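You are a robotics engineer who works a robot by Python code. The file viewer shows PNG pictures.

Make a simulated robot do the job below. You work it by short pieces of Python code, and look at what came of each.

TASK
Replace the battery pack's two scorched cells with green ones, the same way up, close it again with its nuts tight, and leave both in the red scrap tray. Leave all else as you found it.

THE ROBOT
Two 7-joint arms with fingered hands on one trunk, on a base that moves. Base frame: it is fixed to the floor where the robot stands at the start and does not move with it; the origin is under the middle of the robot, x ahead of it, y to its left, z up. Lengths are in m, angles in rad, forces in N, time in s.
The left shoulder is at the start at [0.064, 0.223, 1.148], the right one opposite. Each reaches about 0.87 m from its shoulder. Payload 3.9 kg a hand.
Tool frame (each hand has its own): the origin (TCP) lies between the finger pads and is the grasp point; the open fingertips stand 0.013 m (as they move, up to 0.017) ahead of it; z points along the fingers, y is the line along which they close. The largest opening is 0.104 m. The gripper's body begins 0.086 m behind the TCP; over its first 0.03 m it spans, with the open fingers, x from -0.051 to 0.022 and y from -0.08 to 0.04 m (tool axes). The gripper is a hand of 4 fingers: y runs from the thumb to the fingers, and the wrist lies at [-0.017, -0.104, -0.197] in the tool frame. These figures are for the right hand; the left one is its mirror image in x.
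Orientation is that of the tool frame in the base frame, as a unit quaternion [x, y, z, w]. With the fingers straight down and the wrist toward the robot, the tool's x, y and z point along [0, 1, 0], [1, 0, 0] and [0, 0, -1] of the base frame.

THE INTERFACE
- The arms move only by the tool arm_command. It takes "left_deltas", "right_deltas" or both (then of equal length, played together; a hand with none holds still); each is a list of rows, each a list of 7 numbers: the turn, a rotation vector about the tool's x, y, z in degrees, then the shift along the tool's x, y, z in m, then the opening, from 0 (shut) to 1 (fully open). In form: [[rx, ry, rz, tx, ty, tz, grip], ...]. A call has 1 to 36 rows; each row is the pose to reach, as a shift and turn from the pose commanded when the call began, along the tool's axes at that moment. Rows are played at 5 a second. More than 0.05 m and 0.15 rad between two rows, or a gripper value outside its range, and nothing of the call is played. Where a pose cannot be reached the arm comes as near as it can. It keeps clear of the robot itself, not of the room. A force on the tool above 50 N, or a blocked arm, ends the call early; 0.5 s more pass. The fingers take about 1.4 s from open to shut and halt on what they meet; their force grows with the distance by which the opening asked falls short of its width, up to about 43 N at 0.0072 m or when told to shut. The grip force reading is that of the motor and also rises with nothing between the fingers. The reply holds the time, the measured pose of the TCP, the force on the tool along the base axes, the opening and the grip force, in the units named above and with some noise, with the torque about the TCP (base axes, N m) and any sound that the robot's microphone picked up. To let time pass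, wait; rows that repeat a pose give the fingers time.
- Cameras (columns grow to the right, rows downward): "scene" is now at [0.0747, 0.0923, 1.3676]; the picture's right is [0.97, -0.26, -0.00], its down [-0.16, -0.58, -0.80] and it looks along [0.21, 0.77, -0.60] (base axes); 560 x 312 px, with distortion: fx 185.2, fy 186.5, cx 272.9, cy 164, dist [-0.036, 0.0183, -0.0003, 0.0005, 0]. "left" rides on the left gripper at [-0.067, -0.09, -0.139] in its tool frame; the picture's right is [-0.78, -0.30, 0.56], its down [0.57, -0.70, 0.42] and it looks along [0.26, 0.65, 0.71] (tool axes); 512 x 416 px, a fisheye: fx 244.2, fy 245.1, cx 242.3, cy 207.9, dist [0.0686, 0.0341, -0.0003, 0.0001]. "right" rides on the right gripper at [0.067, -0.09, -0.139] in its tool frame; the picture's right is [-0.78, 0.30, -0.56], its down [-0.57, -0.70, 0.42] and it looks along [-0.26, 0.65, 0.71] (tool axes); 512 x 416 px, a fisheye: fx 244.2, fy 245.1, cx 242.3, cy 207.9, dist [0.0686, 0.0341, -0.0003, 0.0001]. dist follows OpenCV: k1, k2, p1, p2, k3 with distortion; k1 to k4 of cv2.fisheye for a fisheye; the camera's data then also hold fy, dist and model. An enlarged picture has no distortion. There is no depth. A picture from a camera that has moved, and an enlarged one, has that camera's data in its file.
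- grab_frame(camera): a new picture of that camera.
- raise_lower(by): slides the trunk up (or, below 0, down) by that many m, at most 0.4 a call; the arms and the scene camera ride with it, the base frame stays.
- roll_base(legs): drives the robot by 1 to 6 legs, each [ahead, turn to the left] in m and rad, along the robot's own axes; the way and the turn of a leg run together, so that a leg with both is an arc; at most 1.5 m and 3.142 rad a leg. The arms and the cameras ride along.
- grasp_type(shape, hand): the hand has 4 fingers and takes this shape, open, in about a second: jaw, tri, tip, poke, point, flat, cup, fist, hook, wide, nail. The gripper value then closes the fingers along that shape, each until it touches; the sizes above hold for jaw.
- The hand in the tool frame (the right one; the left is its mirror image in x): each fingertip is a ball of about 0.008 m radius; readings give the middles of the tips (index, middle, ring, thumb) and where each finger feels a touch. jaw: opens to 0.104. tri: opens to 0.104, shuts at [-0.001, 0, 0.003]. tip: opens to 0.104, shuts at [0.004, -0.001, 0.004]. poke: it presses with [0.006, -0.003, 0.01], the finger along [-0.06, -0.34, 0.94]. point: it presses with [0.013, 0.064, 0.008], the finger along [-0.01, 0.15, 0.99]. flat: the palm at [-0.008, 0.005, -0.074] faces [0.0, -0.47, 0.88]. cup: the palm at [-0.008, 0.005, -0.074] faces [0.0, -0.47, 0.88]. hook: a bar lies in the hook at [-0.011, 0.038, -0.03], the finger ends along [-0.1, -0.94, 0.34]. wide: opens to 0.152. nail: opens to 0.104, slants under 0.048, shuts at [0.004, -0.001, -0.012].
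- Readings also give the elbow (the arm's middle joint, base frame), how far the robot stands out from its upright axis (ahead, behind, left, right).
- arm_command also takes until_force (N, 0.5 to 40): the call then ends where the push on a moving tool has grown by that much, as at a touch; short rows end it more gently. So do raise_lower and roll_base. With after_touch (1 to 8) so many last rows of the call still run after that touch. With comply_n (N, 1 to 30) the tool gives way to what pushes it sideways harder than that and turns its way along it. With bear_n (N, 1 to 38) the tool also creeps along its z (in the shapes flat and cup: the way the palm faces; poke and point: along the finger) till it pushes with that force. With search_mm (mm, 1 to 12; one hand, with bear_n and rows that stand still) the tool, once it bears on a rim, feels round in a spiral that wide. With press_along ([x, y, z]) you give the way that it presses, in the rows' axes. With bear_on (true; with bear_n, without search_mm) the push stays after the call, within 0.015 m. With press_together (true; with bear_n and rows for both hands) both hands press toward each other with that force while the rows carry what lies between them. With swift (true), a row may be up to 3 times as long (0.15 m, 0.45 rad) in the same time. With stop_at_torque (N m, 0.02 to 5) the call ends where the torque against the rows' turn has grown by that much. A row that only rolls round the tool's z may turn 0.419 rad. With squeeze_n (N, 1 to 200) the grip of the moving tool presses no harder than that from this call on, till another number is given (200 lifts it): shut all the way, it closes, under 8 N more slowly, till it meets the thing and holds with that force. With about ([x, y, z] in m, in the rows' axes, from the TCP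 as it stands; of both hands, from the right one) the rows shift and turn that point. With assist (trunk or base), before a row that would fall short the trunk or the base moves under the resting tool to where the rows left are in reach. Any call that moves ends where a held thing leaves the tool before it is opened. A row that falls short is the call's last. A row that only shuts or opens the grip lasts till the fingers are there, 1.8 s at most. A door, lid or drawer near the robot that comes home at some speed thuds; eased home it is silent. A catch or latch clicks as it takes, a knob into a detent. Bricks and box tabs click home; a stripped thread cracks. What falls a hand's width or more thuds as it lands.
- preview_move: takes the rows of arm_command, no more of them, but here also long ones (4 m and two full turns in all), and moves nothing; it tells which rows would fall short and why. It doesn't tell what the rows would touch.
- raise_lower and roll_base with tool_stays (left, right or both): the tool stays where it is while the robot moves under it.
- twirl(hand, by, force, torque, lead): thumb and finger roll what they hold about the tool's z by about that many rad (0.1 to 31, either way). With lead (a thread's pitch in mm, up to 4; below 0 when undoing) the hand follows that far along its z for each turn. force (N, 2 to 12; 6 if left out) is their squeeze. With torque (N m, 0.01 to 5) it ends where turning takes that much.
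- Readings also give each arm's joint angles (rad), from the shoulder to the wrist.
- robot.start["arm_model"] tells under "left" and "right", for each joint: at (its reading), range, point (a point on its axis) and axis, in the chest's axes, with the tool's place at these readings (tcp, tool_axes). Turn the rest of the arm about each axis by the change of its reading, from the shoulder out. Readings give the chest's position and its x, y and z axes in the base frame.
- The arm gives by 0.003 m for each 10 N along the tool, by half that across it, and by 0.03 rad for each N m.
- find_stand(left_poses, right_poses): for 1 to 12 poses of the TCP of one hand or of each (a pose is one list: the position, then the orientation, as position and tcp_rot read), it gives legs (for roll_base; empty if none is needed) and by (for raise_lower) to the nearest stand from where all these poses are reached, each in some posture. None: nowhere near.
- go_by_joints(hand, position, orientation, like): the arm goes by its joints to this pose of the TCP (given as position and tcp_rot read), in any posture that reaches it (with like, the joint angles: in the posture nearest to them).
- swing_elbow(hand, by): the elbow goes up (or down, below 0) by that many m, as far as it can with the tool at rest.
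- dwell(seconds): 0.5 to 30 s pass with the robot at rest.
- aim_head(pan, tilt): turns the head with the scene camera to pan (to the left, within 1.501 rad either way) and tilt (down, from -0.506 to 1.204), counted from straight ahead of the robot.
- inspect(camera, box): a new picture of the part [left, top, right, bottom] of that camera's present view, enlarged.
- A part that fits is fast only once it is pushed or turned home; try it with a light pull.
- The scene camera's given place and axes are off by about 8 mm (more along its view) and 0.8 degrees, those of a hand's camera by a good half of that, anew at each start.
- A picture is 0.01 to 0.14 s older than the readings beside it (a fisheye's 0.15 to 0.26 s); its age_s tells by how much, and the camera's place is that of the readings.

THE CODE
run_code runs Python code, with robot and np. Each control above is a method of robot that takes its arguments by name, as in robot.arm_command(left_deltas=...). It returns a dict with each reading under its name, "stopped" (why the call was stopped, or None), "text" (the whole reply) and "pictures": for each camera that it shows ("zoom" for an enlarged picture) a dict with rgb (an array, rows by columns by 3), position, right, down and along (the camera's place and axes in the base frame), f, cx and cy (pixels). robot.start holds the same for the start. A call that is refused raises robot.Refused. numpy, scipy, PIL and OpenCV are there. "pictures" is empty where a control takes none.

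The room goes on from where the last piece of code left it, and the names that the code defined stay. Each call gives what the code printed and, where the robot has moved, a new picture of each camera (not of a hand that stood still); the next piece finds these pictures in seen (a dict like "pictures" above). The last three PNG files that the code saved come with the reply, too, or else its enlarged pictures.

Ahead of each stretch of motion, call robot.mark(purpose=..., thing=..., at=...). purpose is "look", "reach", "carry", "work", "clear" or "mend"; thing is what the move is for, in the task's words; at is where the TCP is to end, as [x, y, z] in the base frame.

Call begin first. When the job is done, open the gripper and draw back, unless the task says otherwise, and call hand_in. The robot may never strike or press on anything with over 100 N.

Request:
begin()

```text
The code runs in /workdir/runs/start0.
time_s: 0.0
left_position: [0.3531, 0.4919, 1.0687]
left_tcp_rot: [0.707, 0.707, 0.0, 0.0]
left_ft_force: [0.0, -0.5, 0.6]
left_wrist_torque: [-0.01, 0.0, 0.0]
left_gripper_width: 0.1036
left_gripper_force: 0.0
left_shape: jaw
left_fingertips: [[-0.0122, 0.0592, 0.0031], [0.0108, 0.0599, 0.0034], [0.0344, 0.0596, 0.0002], [0.0, -0.0597, 0.0007]]
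left_joint angles: [-0.307, 0.948, 1.018, 2.327, 1.365, -1.785, 0.154]
left_elbow: [0.0122, 0.4747, 1.0036]
right_position: [0.4757, 0.0654, 1.0844]
right_tcp_rot: [0.707, 0.708, 0.0, 0.0]
right_ft_force: [0.5, 0.2, 0.5]
right_wrist_torque: [0.01, -0.06, -0.01]
right_gripper_width: 0.1037
right_gripper_force: 0.1
right_shape: jaw
right_fingertips: [[0.0114, 0.0589, 0.0028], [-0.0112, 0.0608, 0.0027], [-0.0353, 0.0588, -0.0003], [-0.0001, -0.0603, 0.0004]]
right_joint angles: [1.709, 0.73, -1.098, 1.799, -1.915, 1.658, -1.756]
right_elbow: [0.3593, -0.2918, 1.2497]
trunk travel left (down, up): [-0.6, 0.34]
robot x, y, heading: [0.0005, -0.0002, -0.004]
stands out: [0.553, 0.235, 0.548, 0.353]
chest position: [-0.0, -0.0002, 1.1471]
chest axes: [[1.0, 0.0, -0.0001], [0.0, 1.0, -0.0002], [0.0001, 0.0002, 1.0]]
head pan, tilt: [1.311, 0.648]
at 0 s; pictures: scene, right, left
```

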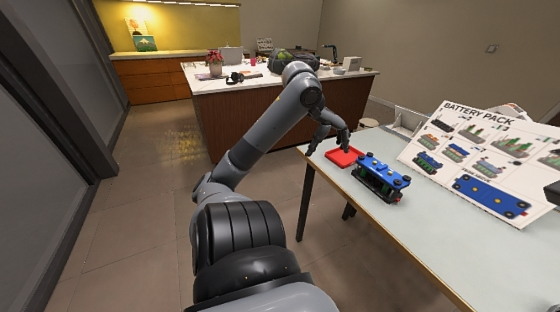

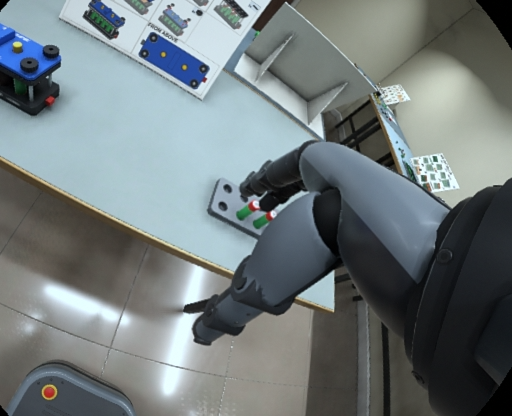

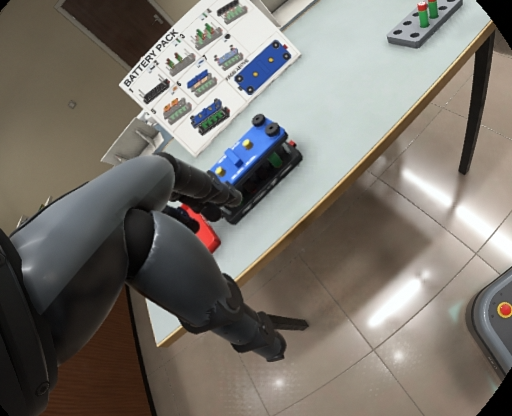

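```python
print(robot.start.keys())
print(robot.start['arm_model'])
for k,p in robot.start['pictures'].items():
    print(k,{a:b for a,b in p.items() if a!='rgb'})
r1=robot.inspect(camera='scene',box=[390,90,560,240])
r2=robot.inspect(camera='scene',box=[315,135,425,215])
r3=robot.inspect(camera='left',box=[110,0,310,160])
print(r3['text'])
```

```text
dict_keys(['stopped', 'text', 'time_s', 'left_position', 'left_tcp_rot', 'left_ft_force', 'left_wrist_torque', 'left_gripper_width', 'left_gripper_force', 'left_shape', 'left_fingertips', 'left_joint angles', 'left_elbow', 'right_position', 'right_tcp_rot', 'right_ft_force', 'right_wrist_torque', 'right_gripper_width', 'right_gripper_force', 'right_shape', 'right_fingertips', 'right_joint angles', 'right_elbow', 'trunk travel left (down, up)', 'robot x, y, heading', 'stands out', 'chest position', 'chest axes', 'head pan, tilt', 'pictures', 'arm_model'])
{'left': {'at': [-0.30665, 0.94859, 1.01788, 2.32583, 1.3645, -1.78582, 0.15289], 'range': [[-1.15192, 2.96706], [-0.40143, 2.56563], [-2.56563, 2.56563], [0.03491, 2.51327], [-2.86234, 2.86234], [-2.00713, 2.00713], [-3.00197, 3.00197]], 'point': [[0.0698, 0.1534, 0.0001], [0.0636, 0.2226, 0.001], [0.0428, 0.2921, -0.0464], [0.0136, 0.4708, -0.1418], [0.0919, 0.4832, -0.0611], [0.2483, 0.5095, 0.1187], [0.2814, 0.5095, 0.0748]], 'axis': [[0.0, -0.9553, -0.2957], [0.9534, 0.0893, -0.2883], [0.2405, -0.8017, 0.5472], [0.7156, -0.2344, -0.658], [-0.6424, 0.1489, -0.7517], [-0.1218, -0.9883, -0.0917], [-0.602, 0.0001, 0.7985]], 'slides': [False, False, False, False, False, False, False], 'tcp': [0.3527, 0.4927, -0.0778], 'tool_axes': [[0.0002, 1.0, 0.0], [1.0, -0.0002, 0.0003], [0.0003, 0.0, -1.0]]}, 'right': {'at': [1.70955, 0.7299, -1.09851, 1.79856, -1.9155, 1.65736, -1.7551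], 'range': [[-1.15192, 2.96706], [-0.40143, 2.56563], [-2.56563, 2.56563], [0.03491, 2.51327], [-2.86234, 2.86234], [-2.00713, 2.00713], [-3.00197, 3.00197]], 'point': [[0.0698, -0.1537, 0.0001], [0.0902, -0.2163, 0.0224], [0.1683, -0.2477, 0.0435], [0.3596, -0.2933, 0.0999], [0.398, -0.1908, 0.1281], [0.3713, 0.0475, 0.1333], [0.4044, 0.0475, 0.0893]], 'axis': [[0.0, -0.9554, 0.2954], [0.1384, -0.2925, -0.9462], [0.9002, -0.3611, 0.2433], [-0.3111, -0.1423, 0.9397], [0.0935, 0.9793, 0.1793], [-0.7851, 0.1833, -0.5917], [0.6019, 0.0004, -0.7986]], 'slides': [False, False, False, False, False, False, False], 'tcp': [0.4758, 0.0644, -0.0633], 'tool_axes': [[-0.0003, 1.0, 0.0003], [1.0, 0.0003, 0.0001], [0.0001, 0.0003, -1.0]]}}
scene {'position': array([0.0747, 0.0923, 1.3676]), 'right': array([ 9.662e-01, -2.576e-01, -1.000e-04]), 'down': array([-0.1556, -0.5832, -0.7973]), 'along': array([ 0.2054,  0.7704, -0.6036]), 'f': 185.2, 'cx': 272.9, 'cy': 164.0, 'fy': 186.5, 'dist': array([-0.036 ,  0.0183, -0.0003,  0.0005,  0.    ]), 'model': 'radial', 'age_s': 0.04}
right {'position': array([0.3859, 0.1318, 1.2236]), 'right': array([ 0.297 , -0.7755,  0.5571]), 'down': array([-0.701 , -0.5732, -0.4243]), 'along': array([ 0.6484, -0.2645, -0.7139]), 'f': 244.2, 'cx': 242.3, 'cy': 207.9, 'fy': 245.1, 'dist': array([ 0.0686,  0.0341, -0.0003,  0.0001]), 'model': 'fisheye', 'age_s': 0.197}
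left {'position': array([0.2629, 0.4255, 1.2105]), 'right': array([-0.2965, -0.7758, -0.5569]), 'down': array([-0.7019,  0.5725, -0.4239]), 'along': array([ 0.6477,  0.2652, -0.7143]), 'f': 244.2, 'cx': 242.3, 'cy': 207.9, 'fy': 245.1, 'dist': array([ 0.0686,  0.0341, -0.0003,  0.0001]), 'model': 'fisheye', 'age_s': 0.222}
1.97 times; it has an f, cx and cy of its own
at 0 s; pictures: 002_zoom.png, 003_zoom.png, 004_zoom.png
```

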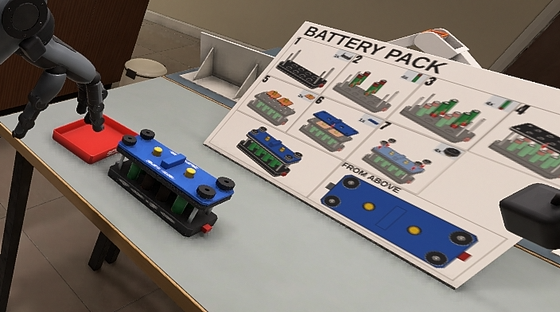

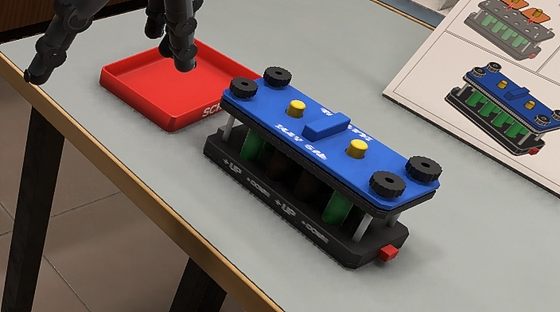

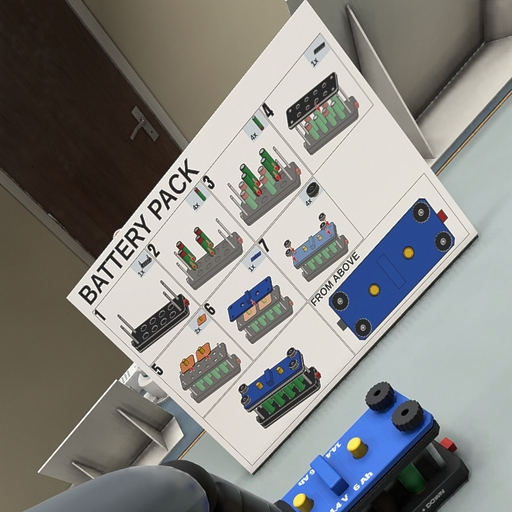

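```python
import cv2
from PIL import Image
def save(rgb,name,s=1):
    im=Image.fromarray(np.asarray(rgb).astype(np.uint8))
    if s!=1: im=im.resize((int(im.width*s),int(im.height*s)),Image.LANCZOS)
    im.save(name)
a=robot.inspect(camera='left',box=[130,50,220,135])
b=robot.inspect(camera='left',box=[180,0,260,75])
c=robot.inspect(camera='left',box=[150,80,240,150])
for i,r in enumerate([a,b,c]):
    save(r['pictures']['zoom']['rgb'],f'z{i}.png',2)
print(a['text'],a['pictures']['zoom'].keys())
```

```text
4.57 times; it has an f, cx and cy of its own dict_keys(['position', 'right', 'down', 'along', 'f', 'cx', 'cy', 'age_s', 'rgb'])
at 0 s; pictures: z0.png, z1.png, z2.png
```

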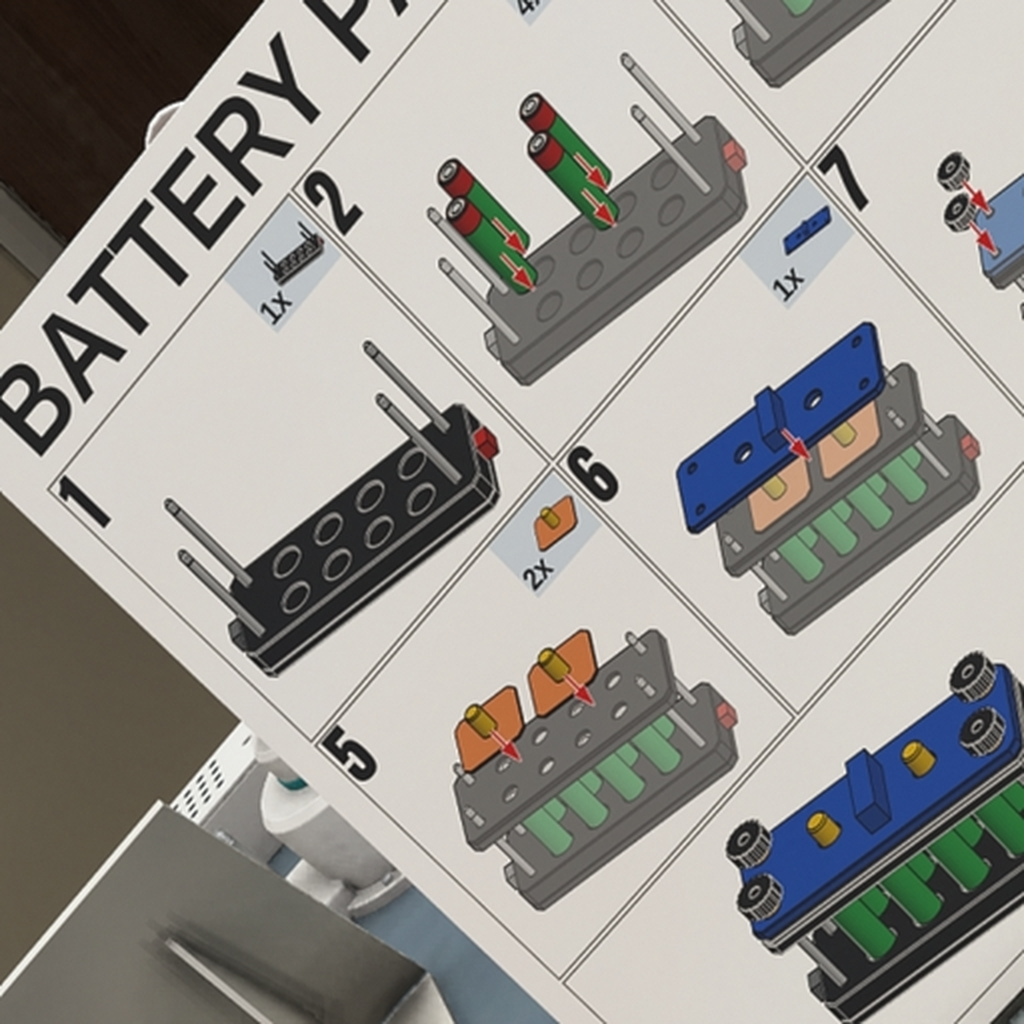

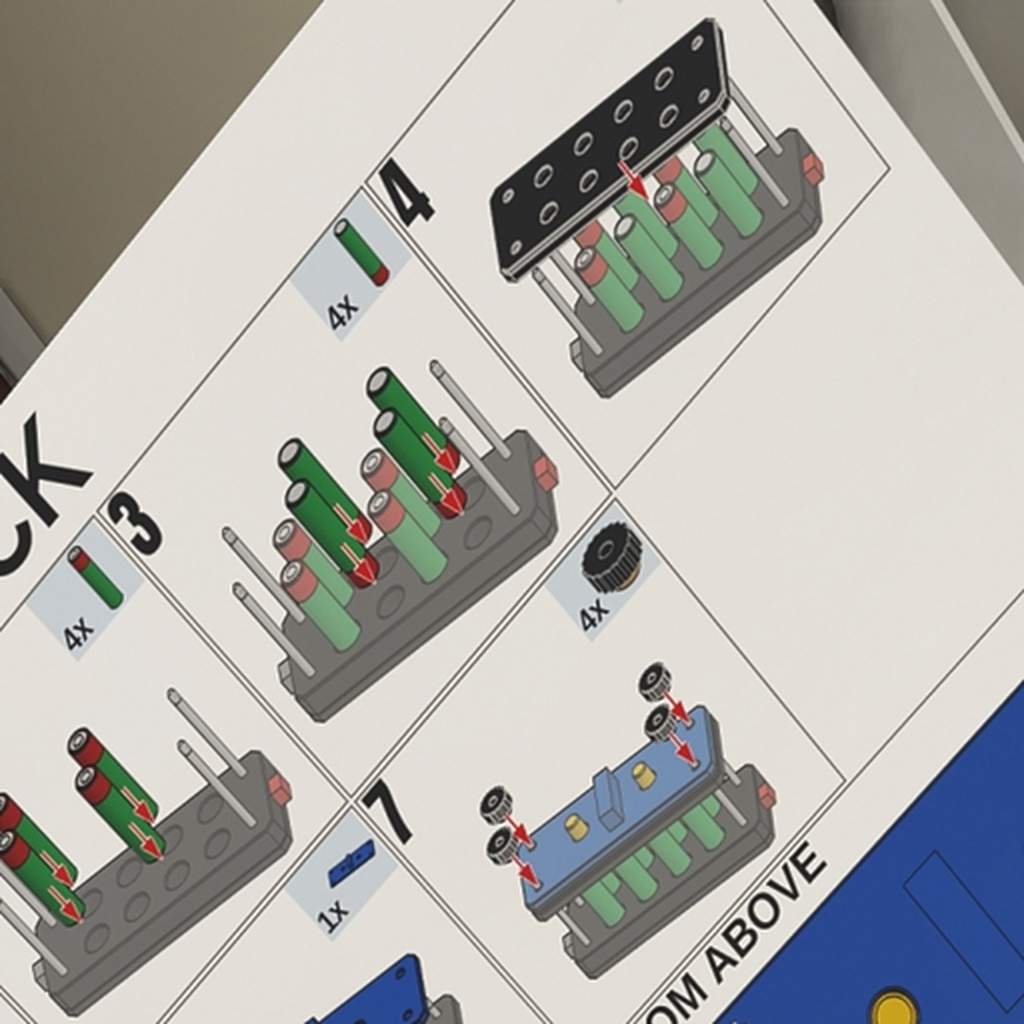

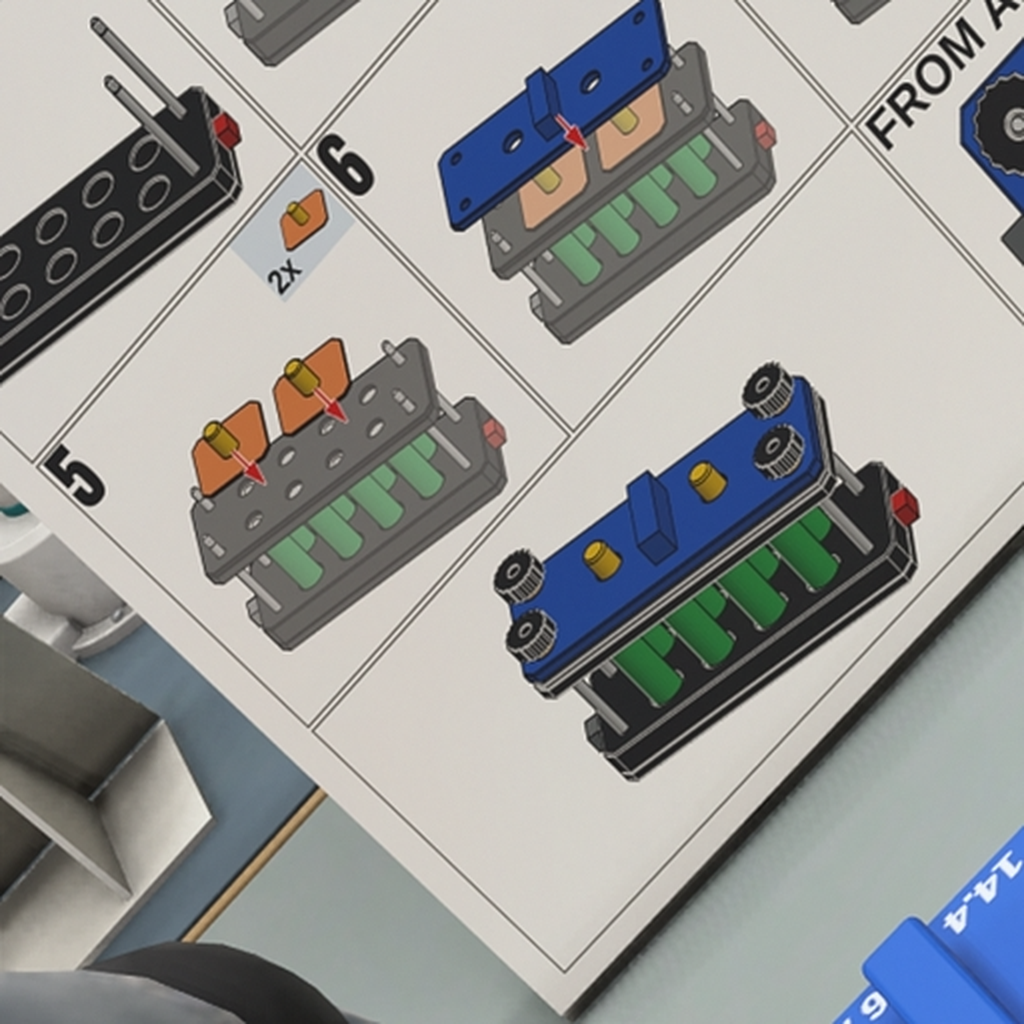

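```python
a=robot.inspect(camera='right',box=[195,165,295,255])
b=robot.inspect(camera='left',box=[205,105,315,230])
c=robot.inspect(camera='left',box=[380,0,470,60])
Z={}
for i,r in enumerate([a,b,c]):
    Z[i]=r['pictures']['zoom']
    save(r['pictures']['zoom']['rgb'],f'z{i}.png',2)
print(a['text'])
```

```text
5.01 times; it has an f, cx and cy of its own
at 0 s; pictures: z0.png, z1.png, z2.png
```

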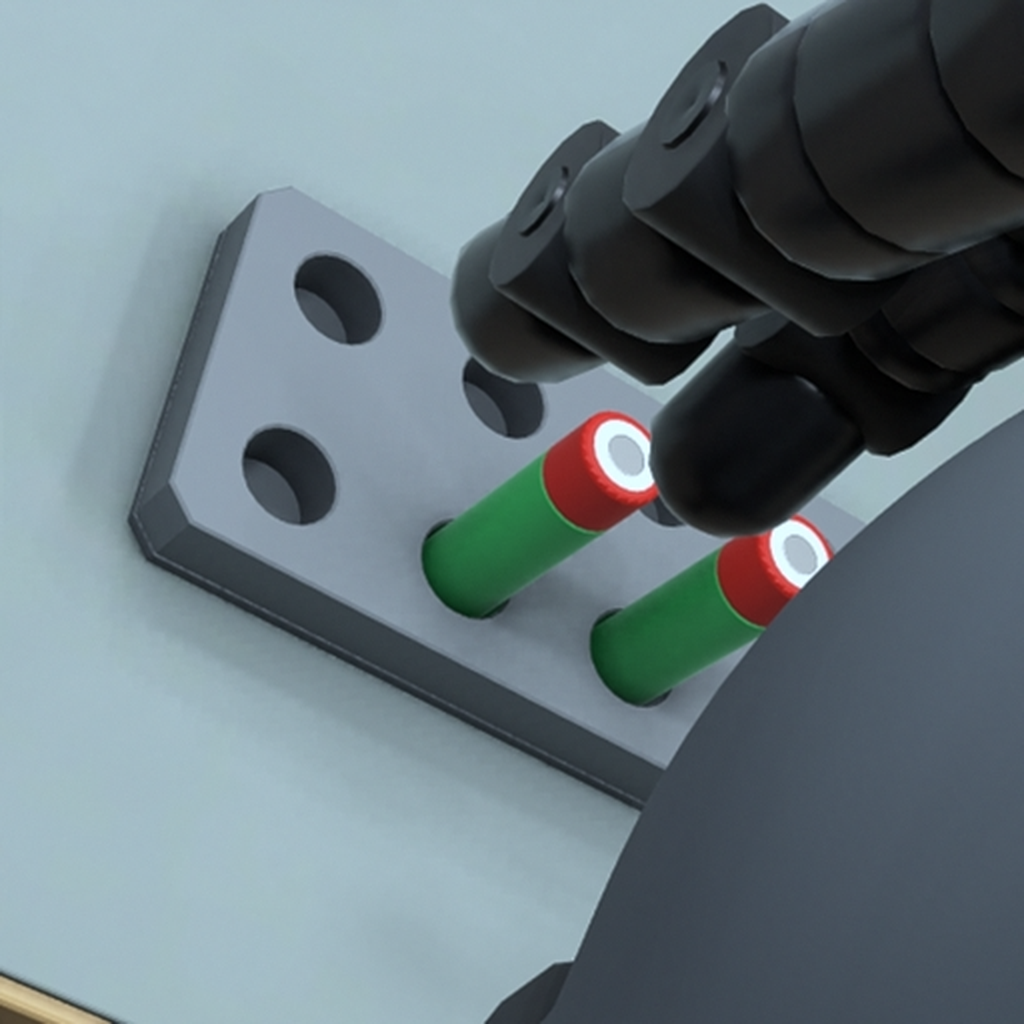

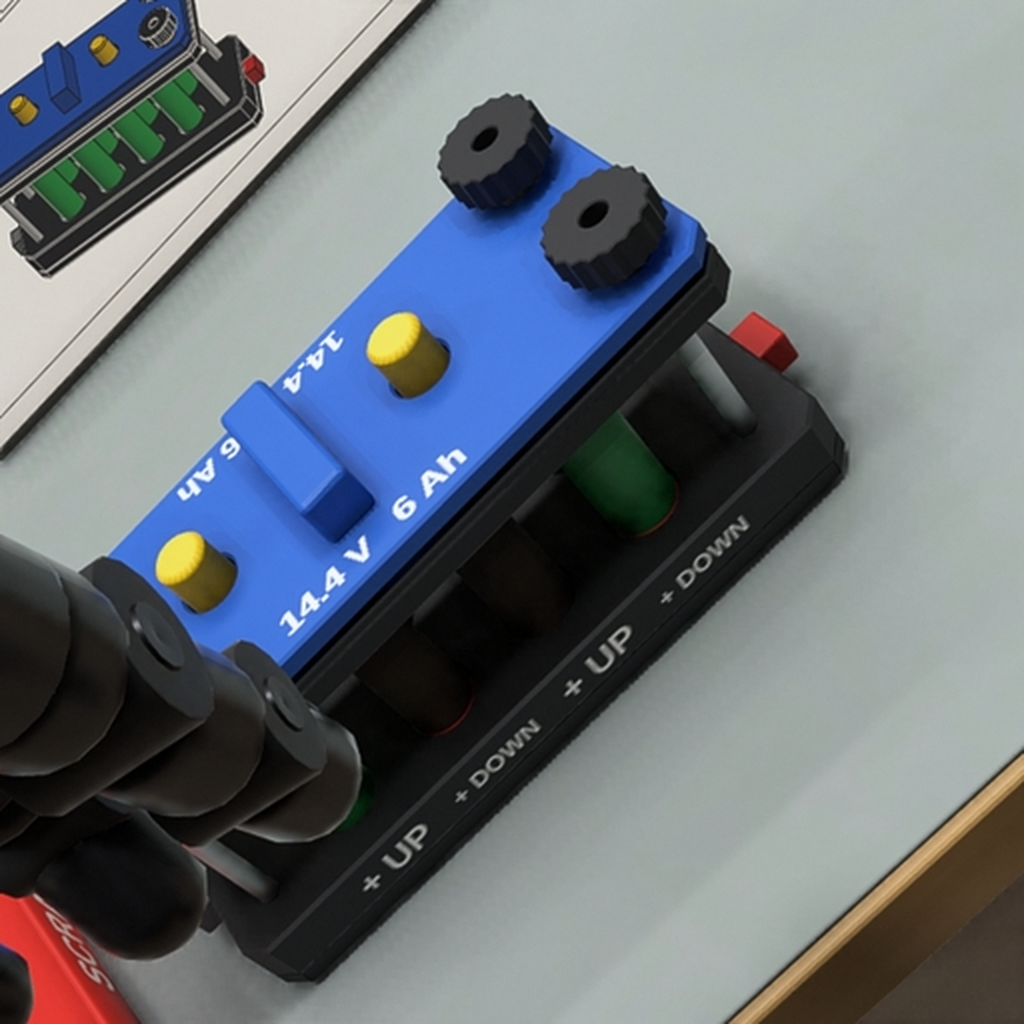

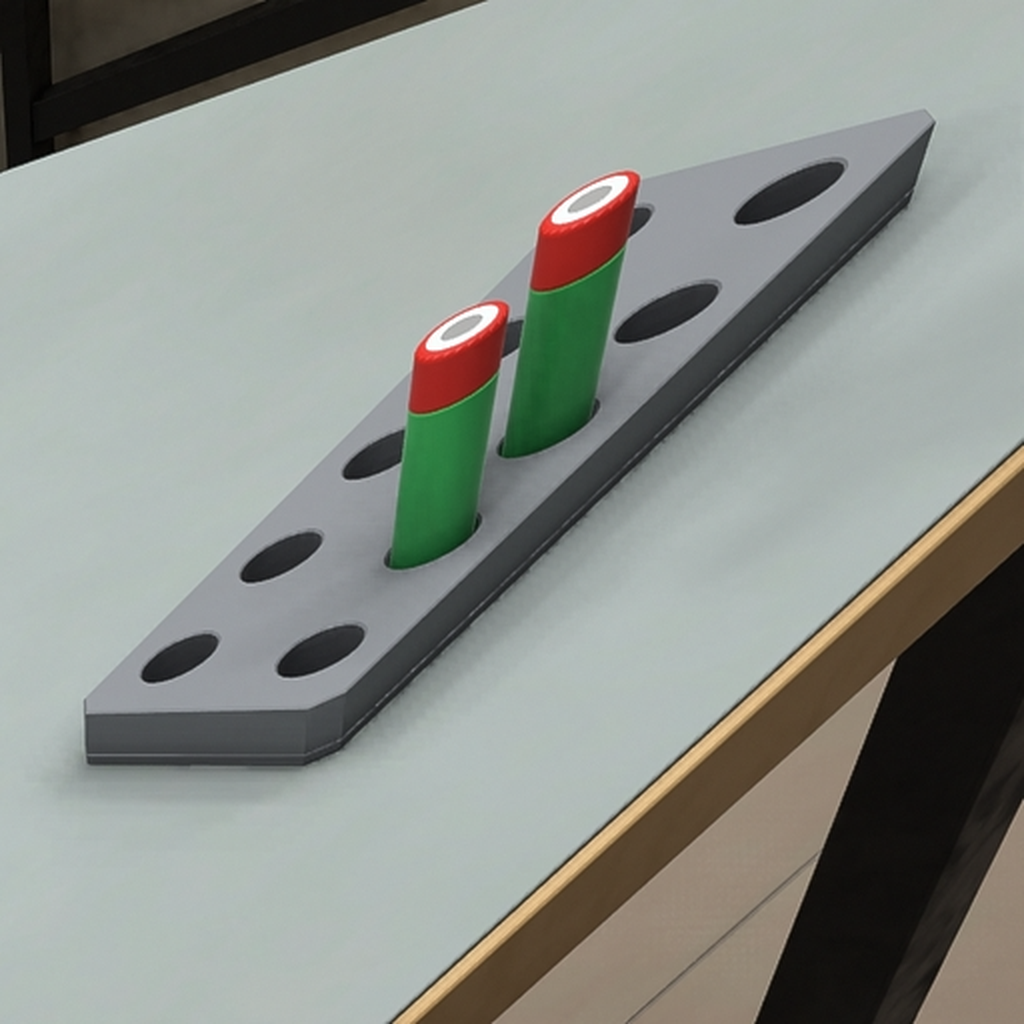

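```python
S0={k:v for k,v in robot.start['pictures'].items()}
Z['scene0']=robot.inspect(camera='scene',box=[345,140,420,210])['pictures']['zoom']
Z['right0']=robot.inspect(camera='right',box=[0,20,90,120])['pictures']['zoom']
save(Z['scene0']['rgb'],'z0.png',2); save(Z['right0']['rgb'],'z1.png',2)
robot.mark(purpose='look',thing='battery pack',at=[0.3531,0.4919,1.0687])
r=robot.aim_head(pan=0.55,tilt=0.8)
print(r['text'])
```

```text
time_s: 1.5
left_position: [0.3531, 0.4919, 1.0687]
left_tcp_rot: [0.707, 0.707, 0.0, 0.0]
left_ft_force: [0.1, -0.4, 0.2]
left_wrist_torque: [0.02, -0.02, 0.01]
left_gripper_width: 0.1036
left_gripper_force: 0.1
left_shape: jaw
left_fingertips: [[-0.0122, 0.0592, 0.0031], [0.0108, 0.0599, 0.0034], [0.0344, 0.0596, 0.0002], [0.0, -0.0597, 0.0007]]
left_joint angles: [-0.307, 0.948, 1.018, 2.327, 1.365, -1.785, 0.154]
left_elbow: [0.0122, 0.4747, 1.0036]
right_position: [0.4757, 0.0654, 1.0844]
right_tcp_rot: [0.707, 0.708, 0.0, 0.0]
right_ft_force: [-0.1, 0.3, -1.2]
right_wrist_torque: [-0.01, 0.04, 0.0]
right_gripper_width: 0.1037
right_gripper_force: 0.0
right_shape: jaw
right_fingertips: [[0.0114, 0.0589, 0.0028], [-0.0112, 0.0608, 0.0027], [-0.0353, 0.0588, -0.0003], [-0.0001, -0.0603, 0.0004]]
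right_joint angles: [1.709, 0.73, -1.098, 1.799, -1.915, 1.658, -1.756]
right_elbow: [0.3593, -0.2918, 1.2497]
trunk travel left (down, up): [-0.6, 0.34]
robot x, y, heading: [0.0005, -0.0002, -0.004]
stands out: [0.553, 0.235, 0.548, 0.353]
chest position: [-0.0001, -0.0002, 1.1471]
chest axes: [[1.0, 0.0, -0.0001], [0.0, 1.0, -0.0002], [0.0001, 0.0002, 1.0]]
head pan, tilt: [0.552, 0.799]
at 2 s; pictures: scene, z0.png, z1.png
```

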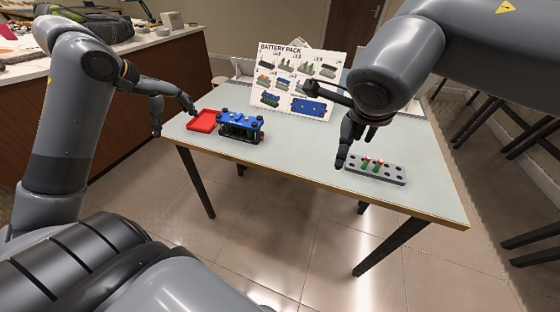

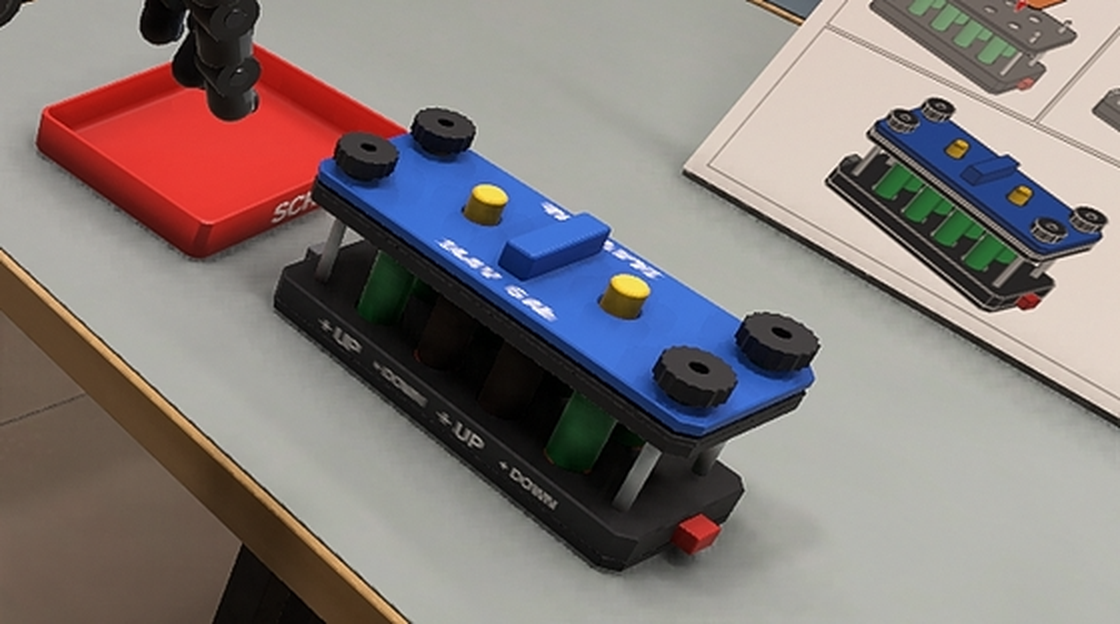

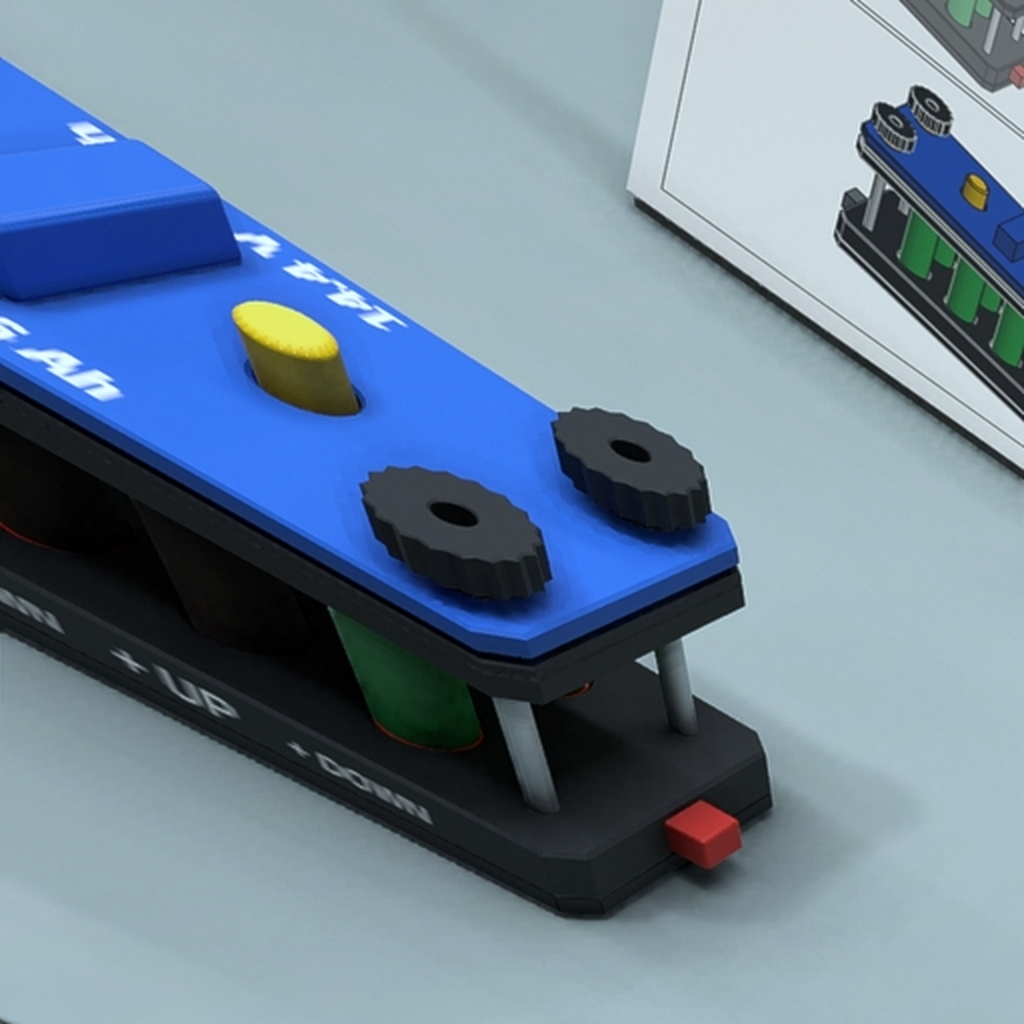

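```python
from scipy.spatial.transform import Rotation as Rot
def ray(p,u,v):
    u=float(u);v=float(v)
    if 'dist' in p and p.get('dist') is not None:
        K=np.array([[p['f'],0,p['cx']],[0,p.get('fy',p['f']),p['cy']],[0,0,1.]])
        pt=np.array([[[u,v]]],dtype=np.float64)
        if p.get('model')=='fisheye':
            x,y=cv2.fisheye.undistortPoints(pt,K,np.array(p['dist'],dtype=float))[0,0]
        else:
            x,y=cv2.undistortPoints(pt,K,np.array(p['dist'],dtype=float))[0,0]
    else:
        x=(u-p['cx'])/p['f']; y=(v-p['cy'])/p.get('fy',p['f'])
    d=np.array(p['along'])+x*np.array(p['right'])+y*np.array(p['down'])
    return np.array(p['position'],dtype=float),d/np.linalg.norm(d)
def proj(p,X):
    X=np.array(X,dtype=float)-np.array(p['position'])
    c=np.array([X@p['right'],X@p['down'],X@p['along']])
    if 'dist' in p and p.get('dist') is not None:
        K=np.array([[p['f'],0,p['cx']],[0,p.get('fy',p['f']),p['cy']],[0,0,1.]])
        if p.get('model')=='fisheye':
            return cv2.fisheye.projectPoints(c.reshape(1,1,3),np.zeros(3),np.zeros(3),K,np.array(p['dist'],dtype=float))[0][0,0]
        return cv2.projectPoints(c.reshape(1,1,3),np.zeros(3),np.zeros(3),K,np.array(p['dist'],dtype=float))[0][0,0]
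    return np.array([p['cx']+p['f']*c[0]/c[2],p['cy']+p.get('fy',p['f'])*c[1]/c[2]])
def onz(p,u,v,z):
    o,d=ray(p,u,v); return o+d*(z-o[2])/d[2]
def tri(rays):
    A=np.zeros((3,3));b=np.zeros(3)
    for o,d in rays:
        M=np.eye(3)-np.outer(d,d);A+=M;b+=M@o
    X=np.linalg.solve(A,b)
    return X,[float(np.linalg.norm(np.cross(X-o,d))) for o,d in rays]
def r2(p,u,v,s=2): # ray for pixel in an s-times upsized copy
    return ray(p,(u+0.5)/s-0.5,(v+0.5)/s-0.5)
np.set_printoptions(precision=4,suppress=True,linewidth=160)
Z['s1']=robot.inspect(camera='scene',box=[180,95,275,150])['pictures']['zoom']
Z['s2']=robot.inspect(camera='scene',box=[330,140,425,195])['pictures']['zoom']
Z['s3']=robot.inspect(camera='scene',box=[150,35,480,235])['pictures']['zoom']
for i,k in enumerate(['s1','s2','s3']): save(Z[k]['rgb'],f'z{i}.png',2)
print({a:b for a,b in Z['s1'].items() if a!='rgb'})
print({a:b for a,b in Z[1].items() if a!='rgb'})
```

```text
{'position': array([0.1251, 0.0463, 1.3537]), 'right': array([ 0.524 , -0.8517,  0.0001]), 'down': array([-0.611 , -0.3759, -0.6966]), 'along': array([ 0.5934,  0.365 , -0.7174]), 'f': 1041.0, 'cx': 538.3, 'cy': 389.7, 'age_s': 0.018}
{'position': array([0.2629, 0.4255, 1.2105]), 'right': array([-0.2965, -0.7758, -0.5569]), 'down': array([-0.7019,  0.5725, -0.4239]), 'along': array([ 0.6477,  0.2652, -0.7143]), 'f': 942.1, 'cx': 181.1, 'cy': 424.5, 'age_s': 0.222}
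at 2 s; pictures: z0.png, z1.png, z2.png
```

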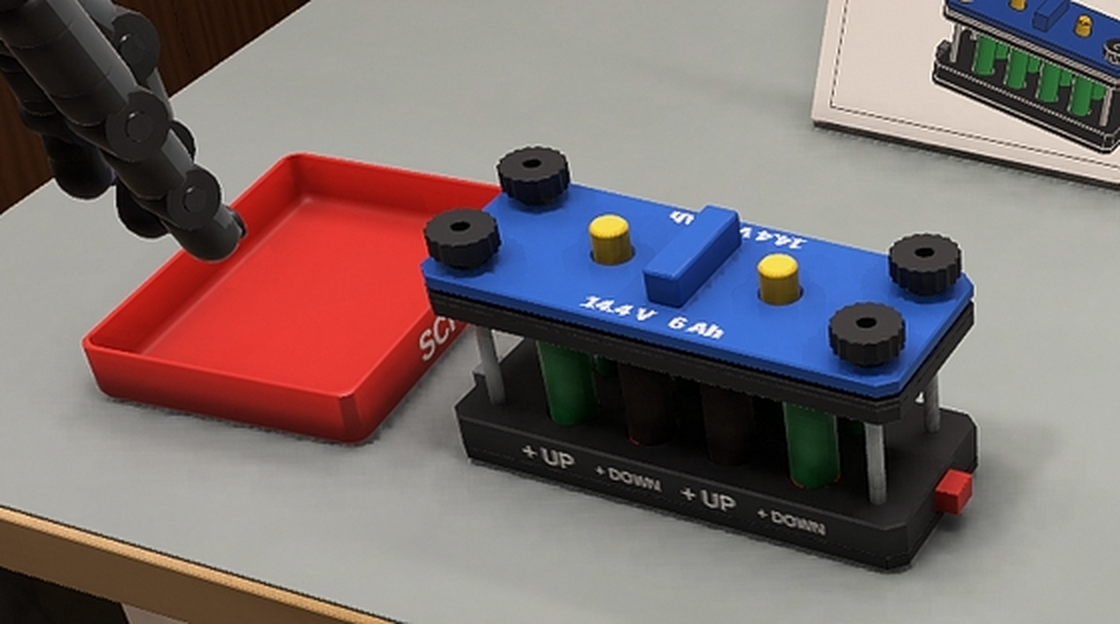

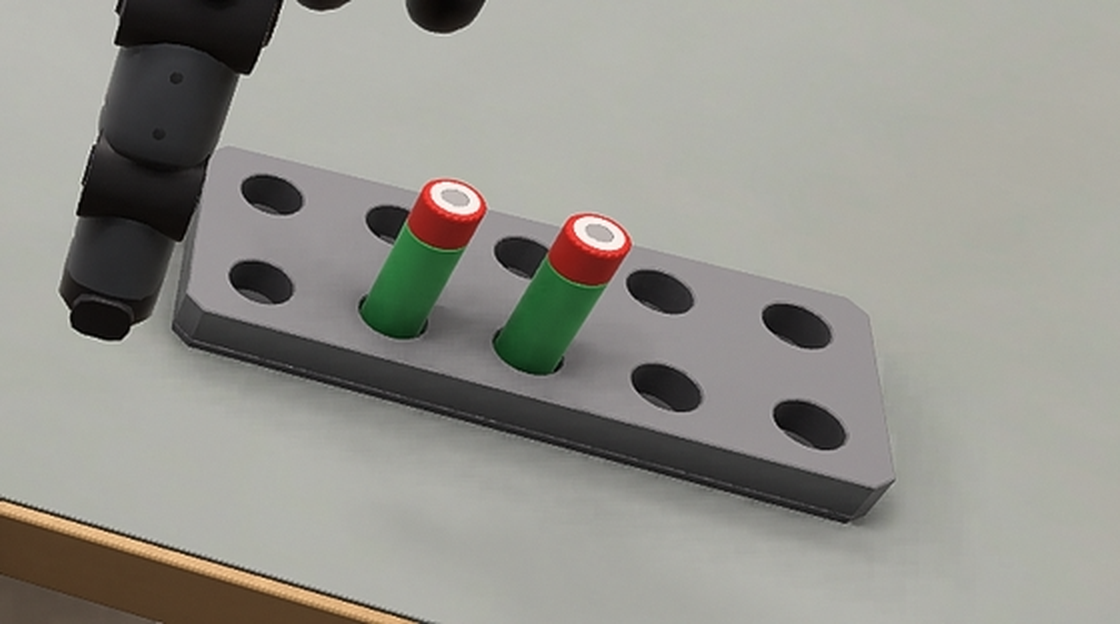

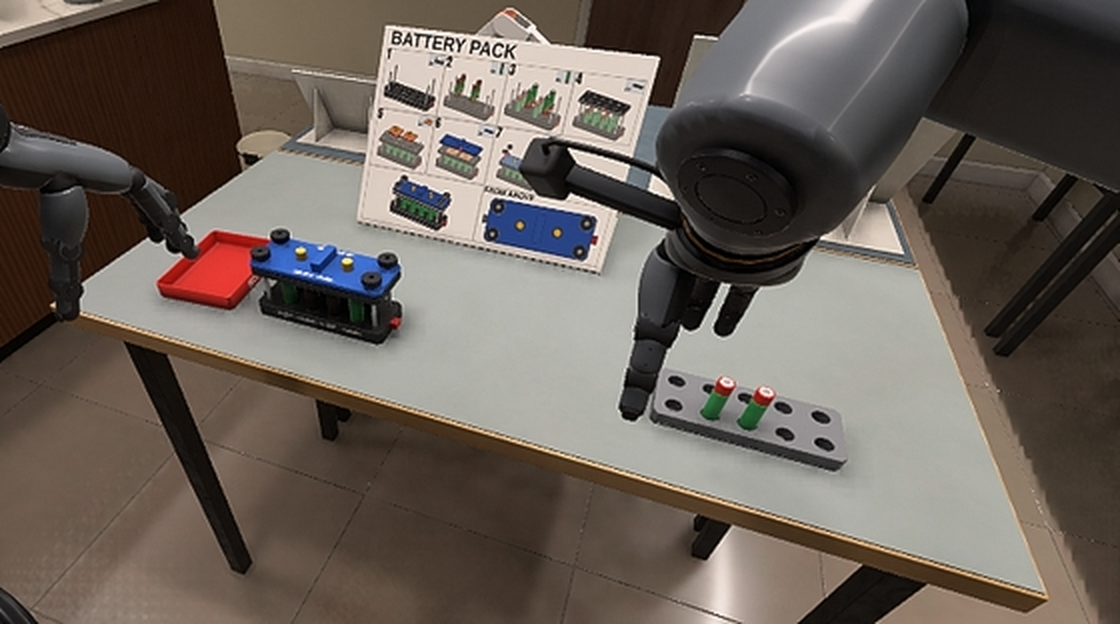

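```python
pts={
'nutFR':[(Z['s1'],866,322),(Z[1],593,213),(Z['right0'],454,513),(Z['scene0'],699,368)],
'nutBR':[(Z['s1'],925,253),(Z[1],484,138),(Z['right0'],630,451),(Z['scene0'],779,332)],
'nutFL':[(Z['s1'],459,227),(Z['scene0'],367,147)],
'nutBL':[(Z['s1'],532,163),(Z['scene0'],444,123)],
'postR':[(Z['s1'],778,265),(Z[1],393,337),(Z['right0'],285,329),(Z['scene0'],629,286)],
'postL':[(Z['s1'],608,226),(Z[1],179,557),(Z['scene0'],488,195)],
'spare1':[(Z['s2'],455,197),(Z[0],626,455),(Z[2],462,328)],
'spare2':[(Z['s2'],599,233),(Z[0],799,551),(Z[2],589,199)],
'holeF1':[(Z['s2'],261,282),(Z[0],290,475),(Z[2],321,651)],
'holeB1':[(Z['s2'],272,194),(Z[0],338,299),(Z[2],180,658)],
'holeF5':[(Z['s2'],810,424),(Z[2],791,191)],
}
P={}
for k,v in pts.items():
    X,e=tri([r2(*a) for a in v]);P[k]=X;print(k,X,np.array(e)*1000)
    if len(v)>=3 and k!='postL': print('   hands only',tri([r2(*a) for a in v[1:3]]))
```

```text
nutFR [0.5993 0.4193 0.9573] [1.9324 2.9712 7.0868 6.8067]
   hands only (array([0.603 , 0.4172, 0.9586]), [0.0035481945147692044, 0.003548194514769347])
nutBR [0.6462 0.4279 0.9571] [1.5329 2.8414 7.5594 7.6536]
   hands only (array([0.6507, 0.4259, 0.9584]), [0.0033741024097920357, 0.00337410240979215])
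nutFL [0.5803 0.5924 0.9452] [3.5658 3.5658]
nutBL [0.6313 0.6036 0.9426] [4.0758 4.0758]
postR [0.6161 0.4698 0.9534] [2.0104 3.2314 7.3755 7.4629]
   hands only (array([0.6198, 0.4677, 0.9548]), [0.0037765506696547583, 0.0037765506696546152])
postL [0.5942 0.5322 0.9581] [3.3496 1.4577 4.8006]
spare1 [0.6651 0.006  0.9383] [4.2665 4.4593 0.8876]
   hands only (array([0.6677, 0.0046, 0.9388]), [0.0023493924132887535, 0.0023493924132889795])
spare2 [ 0.6715 -0.0318  0.9387] [4.7487 4.6018 1.0156]
   hands only (array([ 0.6735, -0.0326,  0.9402]), [0.0023203257320445142, 0.0023203257320445754])
holeF1 [0.6592 0.0441 0.8871] [4.6069 5.4592 1.6524]
   hands only (array([0.6623, 0.0423, 0.8871]), [0.003234370581750404, 0.003234370581750317])
holeB1 [0.7015 0.0517 0.8872] [4.7951 5.5126 1.3009]
   hands only (array([0.7056, 0.0493, 0.8865]), [0.0030585108937827153, 0.0030585108937826243])
holeF5 [ 0.6787 -0.1059  0.8903] [2.4931 2.4931]
at 2 s; pictures: none, as the robot has not moved
```

```python
zt=0.872
s3=Z['s3']
def on2(p,u,v,z,s=2):
    o,d=r2(p,u,v,s); return o+d*(z-o[2])/d[2]
for n,(u,v) in dict(tFL=(52,304),tFR=(1047,596),tBL=(278,150),tBR=(918,266),sheetL=(357,222),sheetR=(601,273),trayFL=(160,297),trayFR=(232,309),legL=(243,570)).items():
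    print(n,on2(s3,u,v,zt if n!='legL' else 0))
for n,(u,v) in dict(trFL=(85,342),trFR=(350,396),trBL=(295,155)).items():
    print(n,on2(Z['s1'],u,v,zt+0.02))
print('pack base FL',on2(Z['s1'],470,460,zt),'FR',on2(Z['s1'],885,567,zt))
print(tri([r2(Z['s1'],885,567),r2(Z[1],845,473),r2(Z['right0'],560,912)]))
print(tri([r2(Z['s2'],190,347),r2(Z[0],150,560),r2(Z[2],343,748)]))
AM=robot.start['arm_model']
def fk(hand,q):
    m=AM[hand]; T=np.eye(4); pts=[]
    for i in range(7):
        a=np.array(m['axis'][i]);a=a/np.linalg.norm(a);p=np.array(m['point'][i])
        pts.append((T@np.r_[p,1])[:3])
        R=Rot.from_rotvec(a*(q[i]-m['at'][i])).as_matrix()
        Ti=np.eye(4);Ti[:3,:3]=R;Ti[:3,3]=p-R@p
        T=T@Ti
    return (T@np.r_[m['tcp'],1])[:3],T[:3,:3]@np.array(m['tool_axes']).T,np.array(pts)
print(fk('left',AM['left']['at']))
```

```text
tFL [0.4098 0.8468 0.872 ]
tFR [ 0.6069 -0.2989  0.872 ]
tBL [0.9781 0.9368 0.872 ]
tBR [ 1.1641 -0.193   0.872 ]
sheetL [0.8231 0.6196 0.872 ]
sheetR [0.8913 0.2137 0.872 ]
trayFL [0.5011 0.7304 0.872 ]
trayFR [0.5345 0.6219 0.872 ]
legL [0.4831 0.8288 0.    ]
trFL [0.507  0.7336 0.892 ]
trFR [0.5351 0.6199 0.892 ]
trBL [0.6518 0.7708 0.892 ]
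pack base FL [0.5469 0.5759 0.872 ] FR [0.578  0.4056 0.872 ]
(array([0.5867, 0.4066, 0.8657]), [0.004616614828691031, 0.005039196208107753, 0.006742334115008714])
(array([0.6378, 0.0554, 0.8703]), [0.004517063101218693, 0.005867850101981011, 0.0022821654598566363])
(array([ 0.3527,  0.4927, -0.0778]), array([[ 0.0002,  1.    ,  0.0003],
       [ 1.    , -0.0002,  0.    ],
       [ 0.    ,  0.0003, -1.    ]]), array([[ 0.0698,  0.1534,  0.0001],
       [ 0.0636,  0.2226,  0.001 ],
       [ 0.0428,  0.2921, -0.0464],
       [ 0.0136,  0.4708, -0.1418],
       [ 0.0919,  0.4832, -0.0611],
       [ 0.2483,  0.5095,  0.1187],
       [ 0.2814,  0.5095,  0.0748]]))
at 2 s; pictures: none, as the robot has not moved
```

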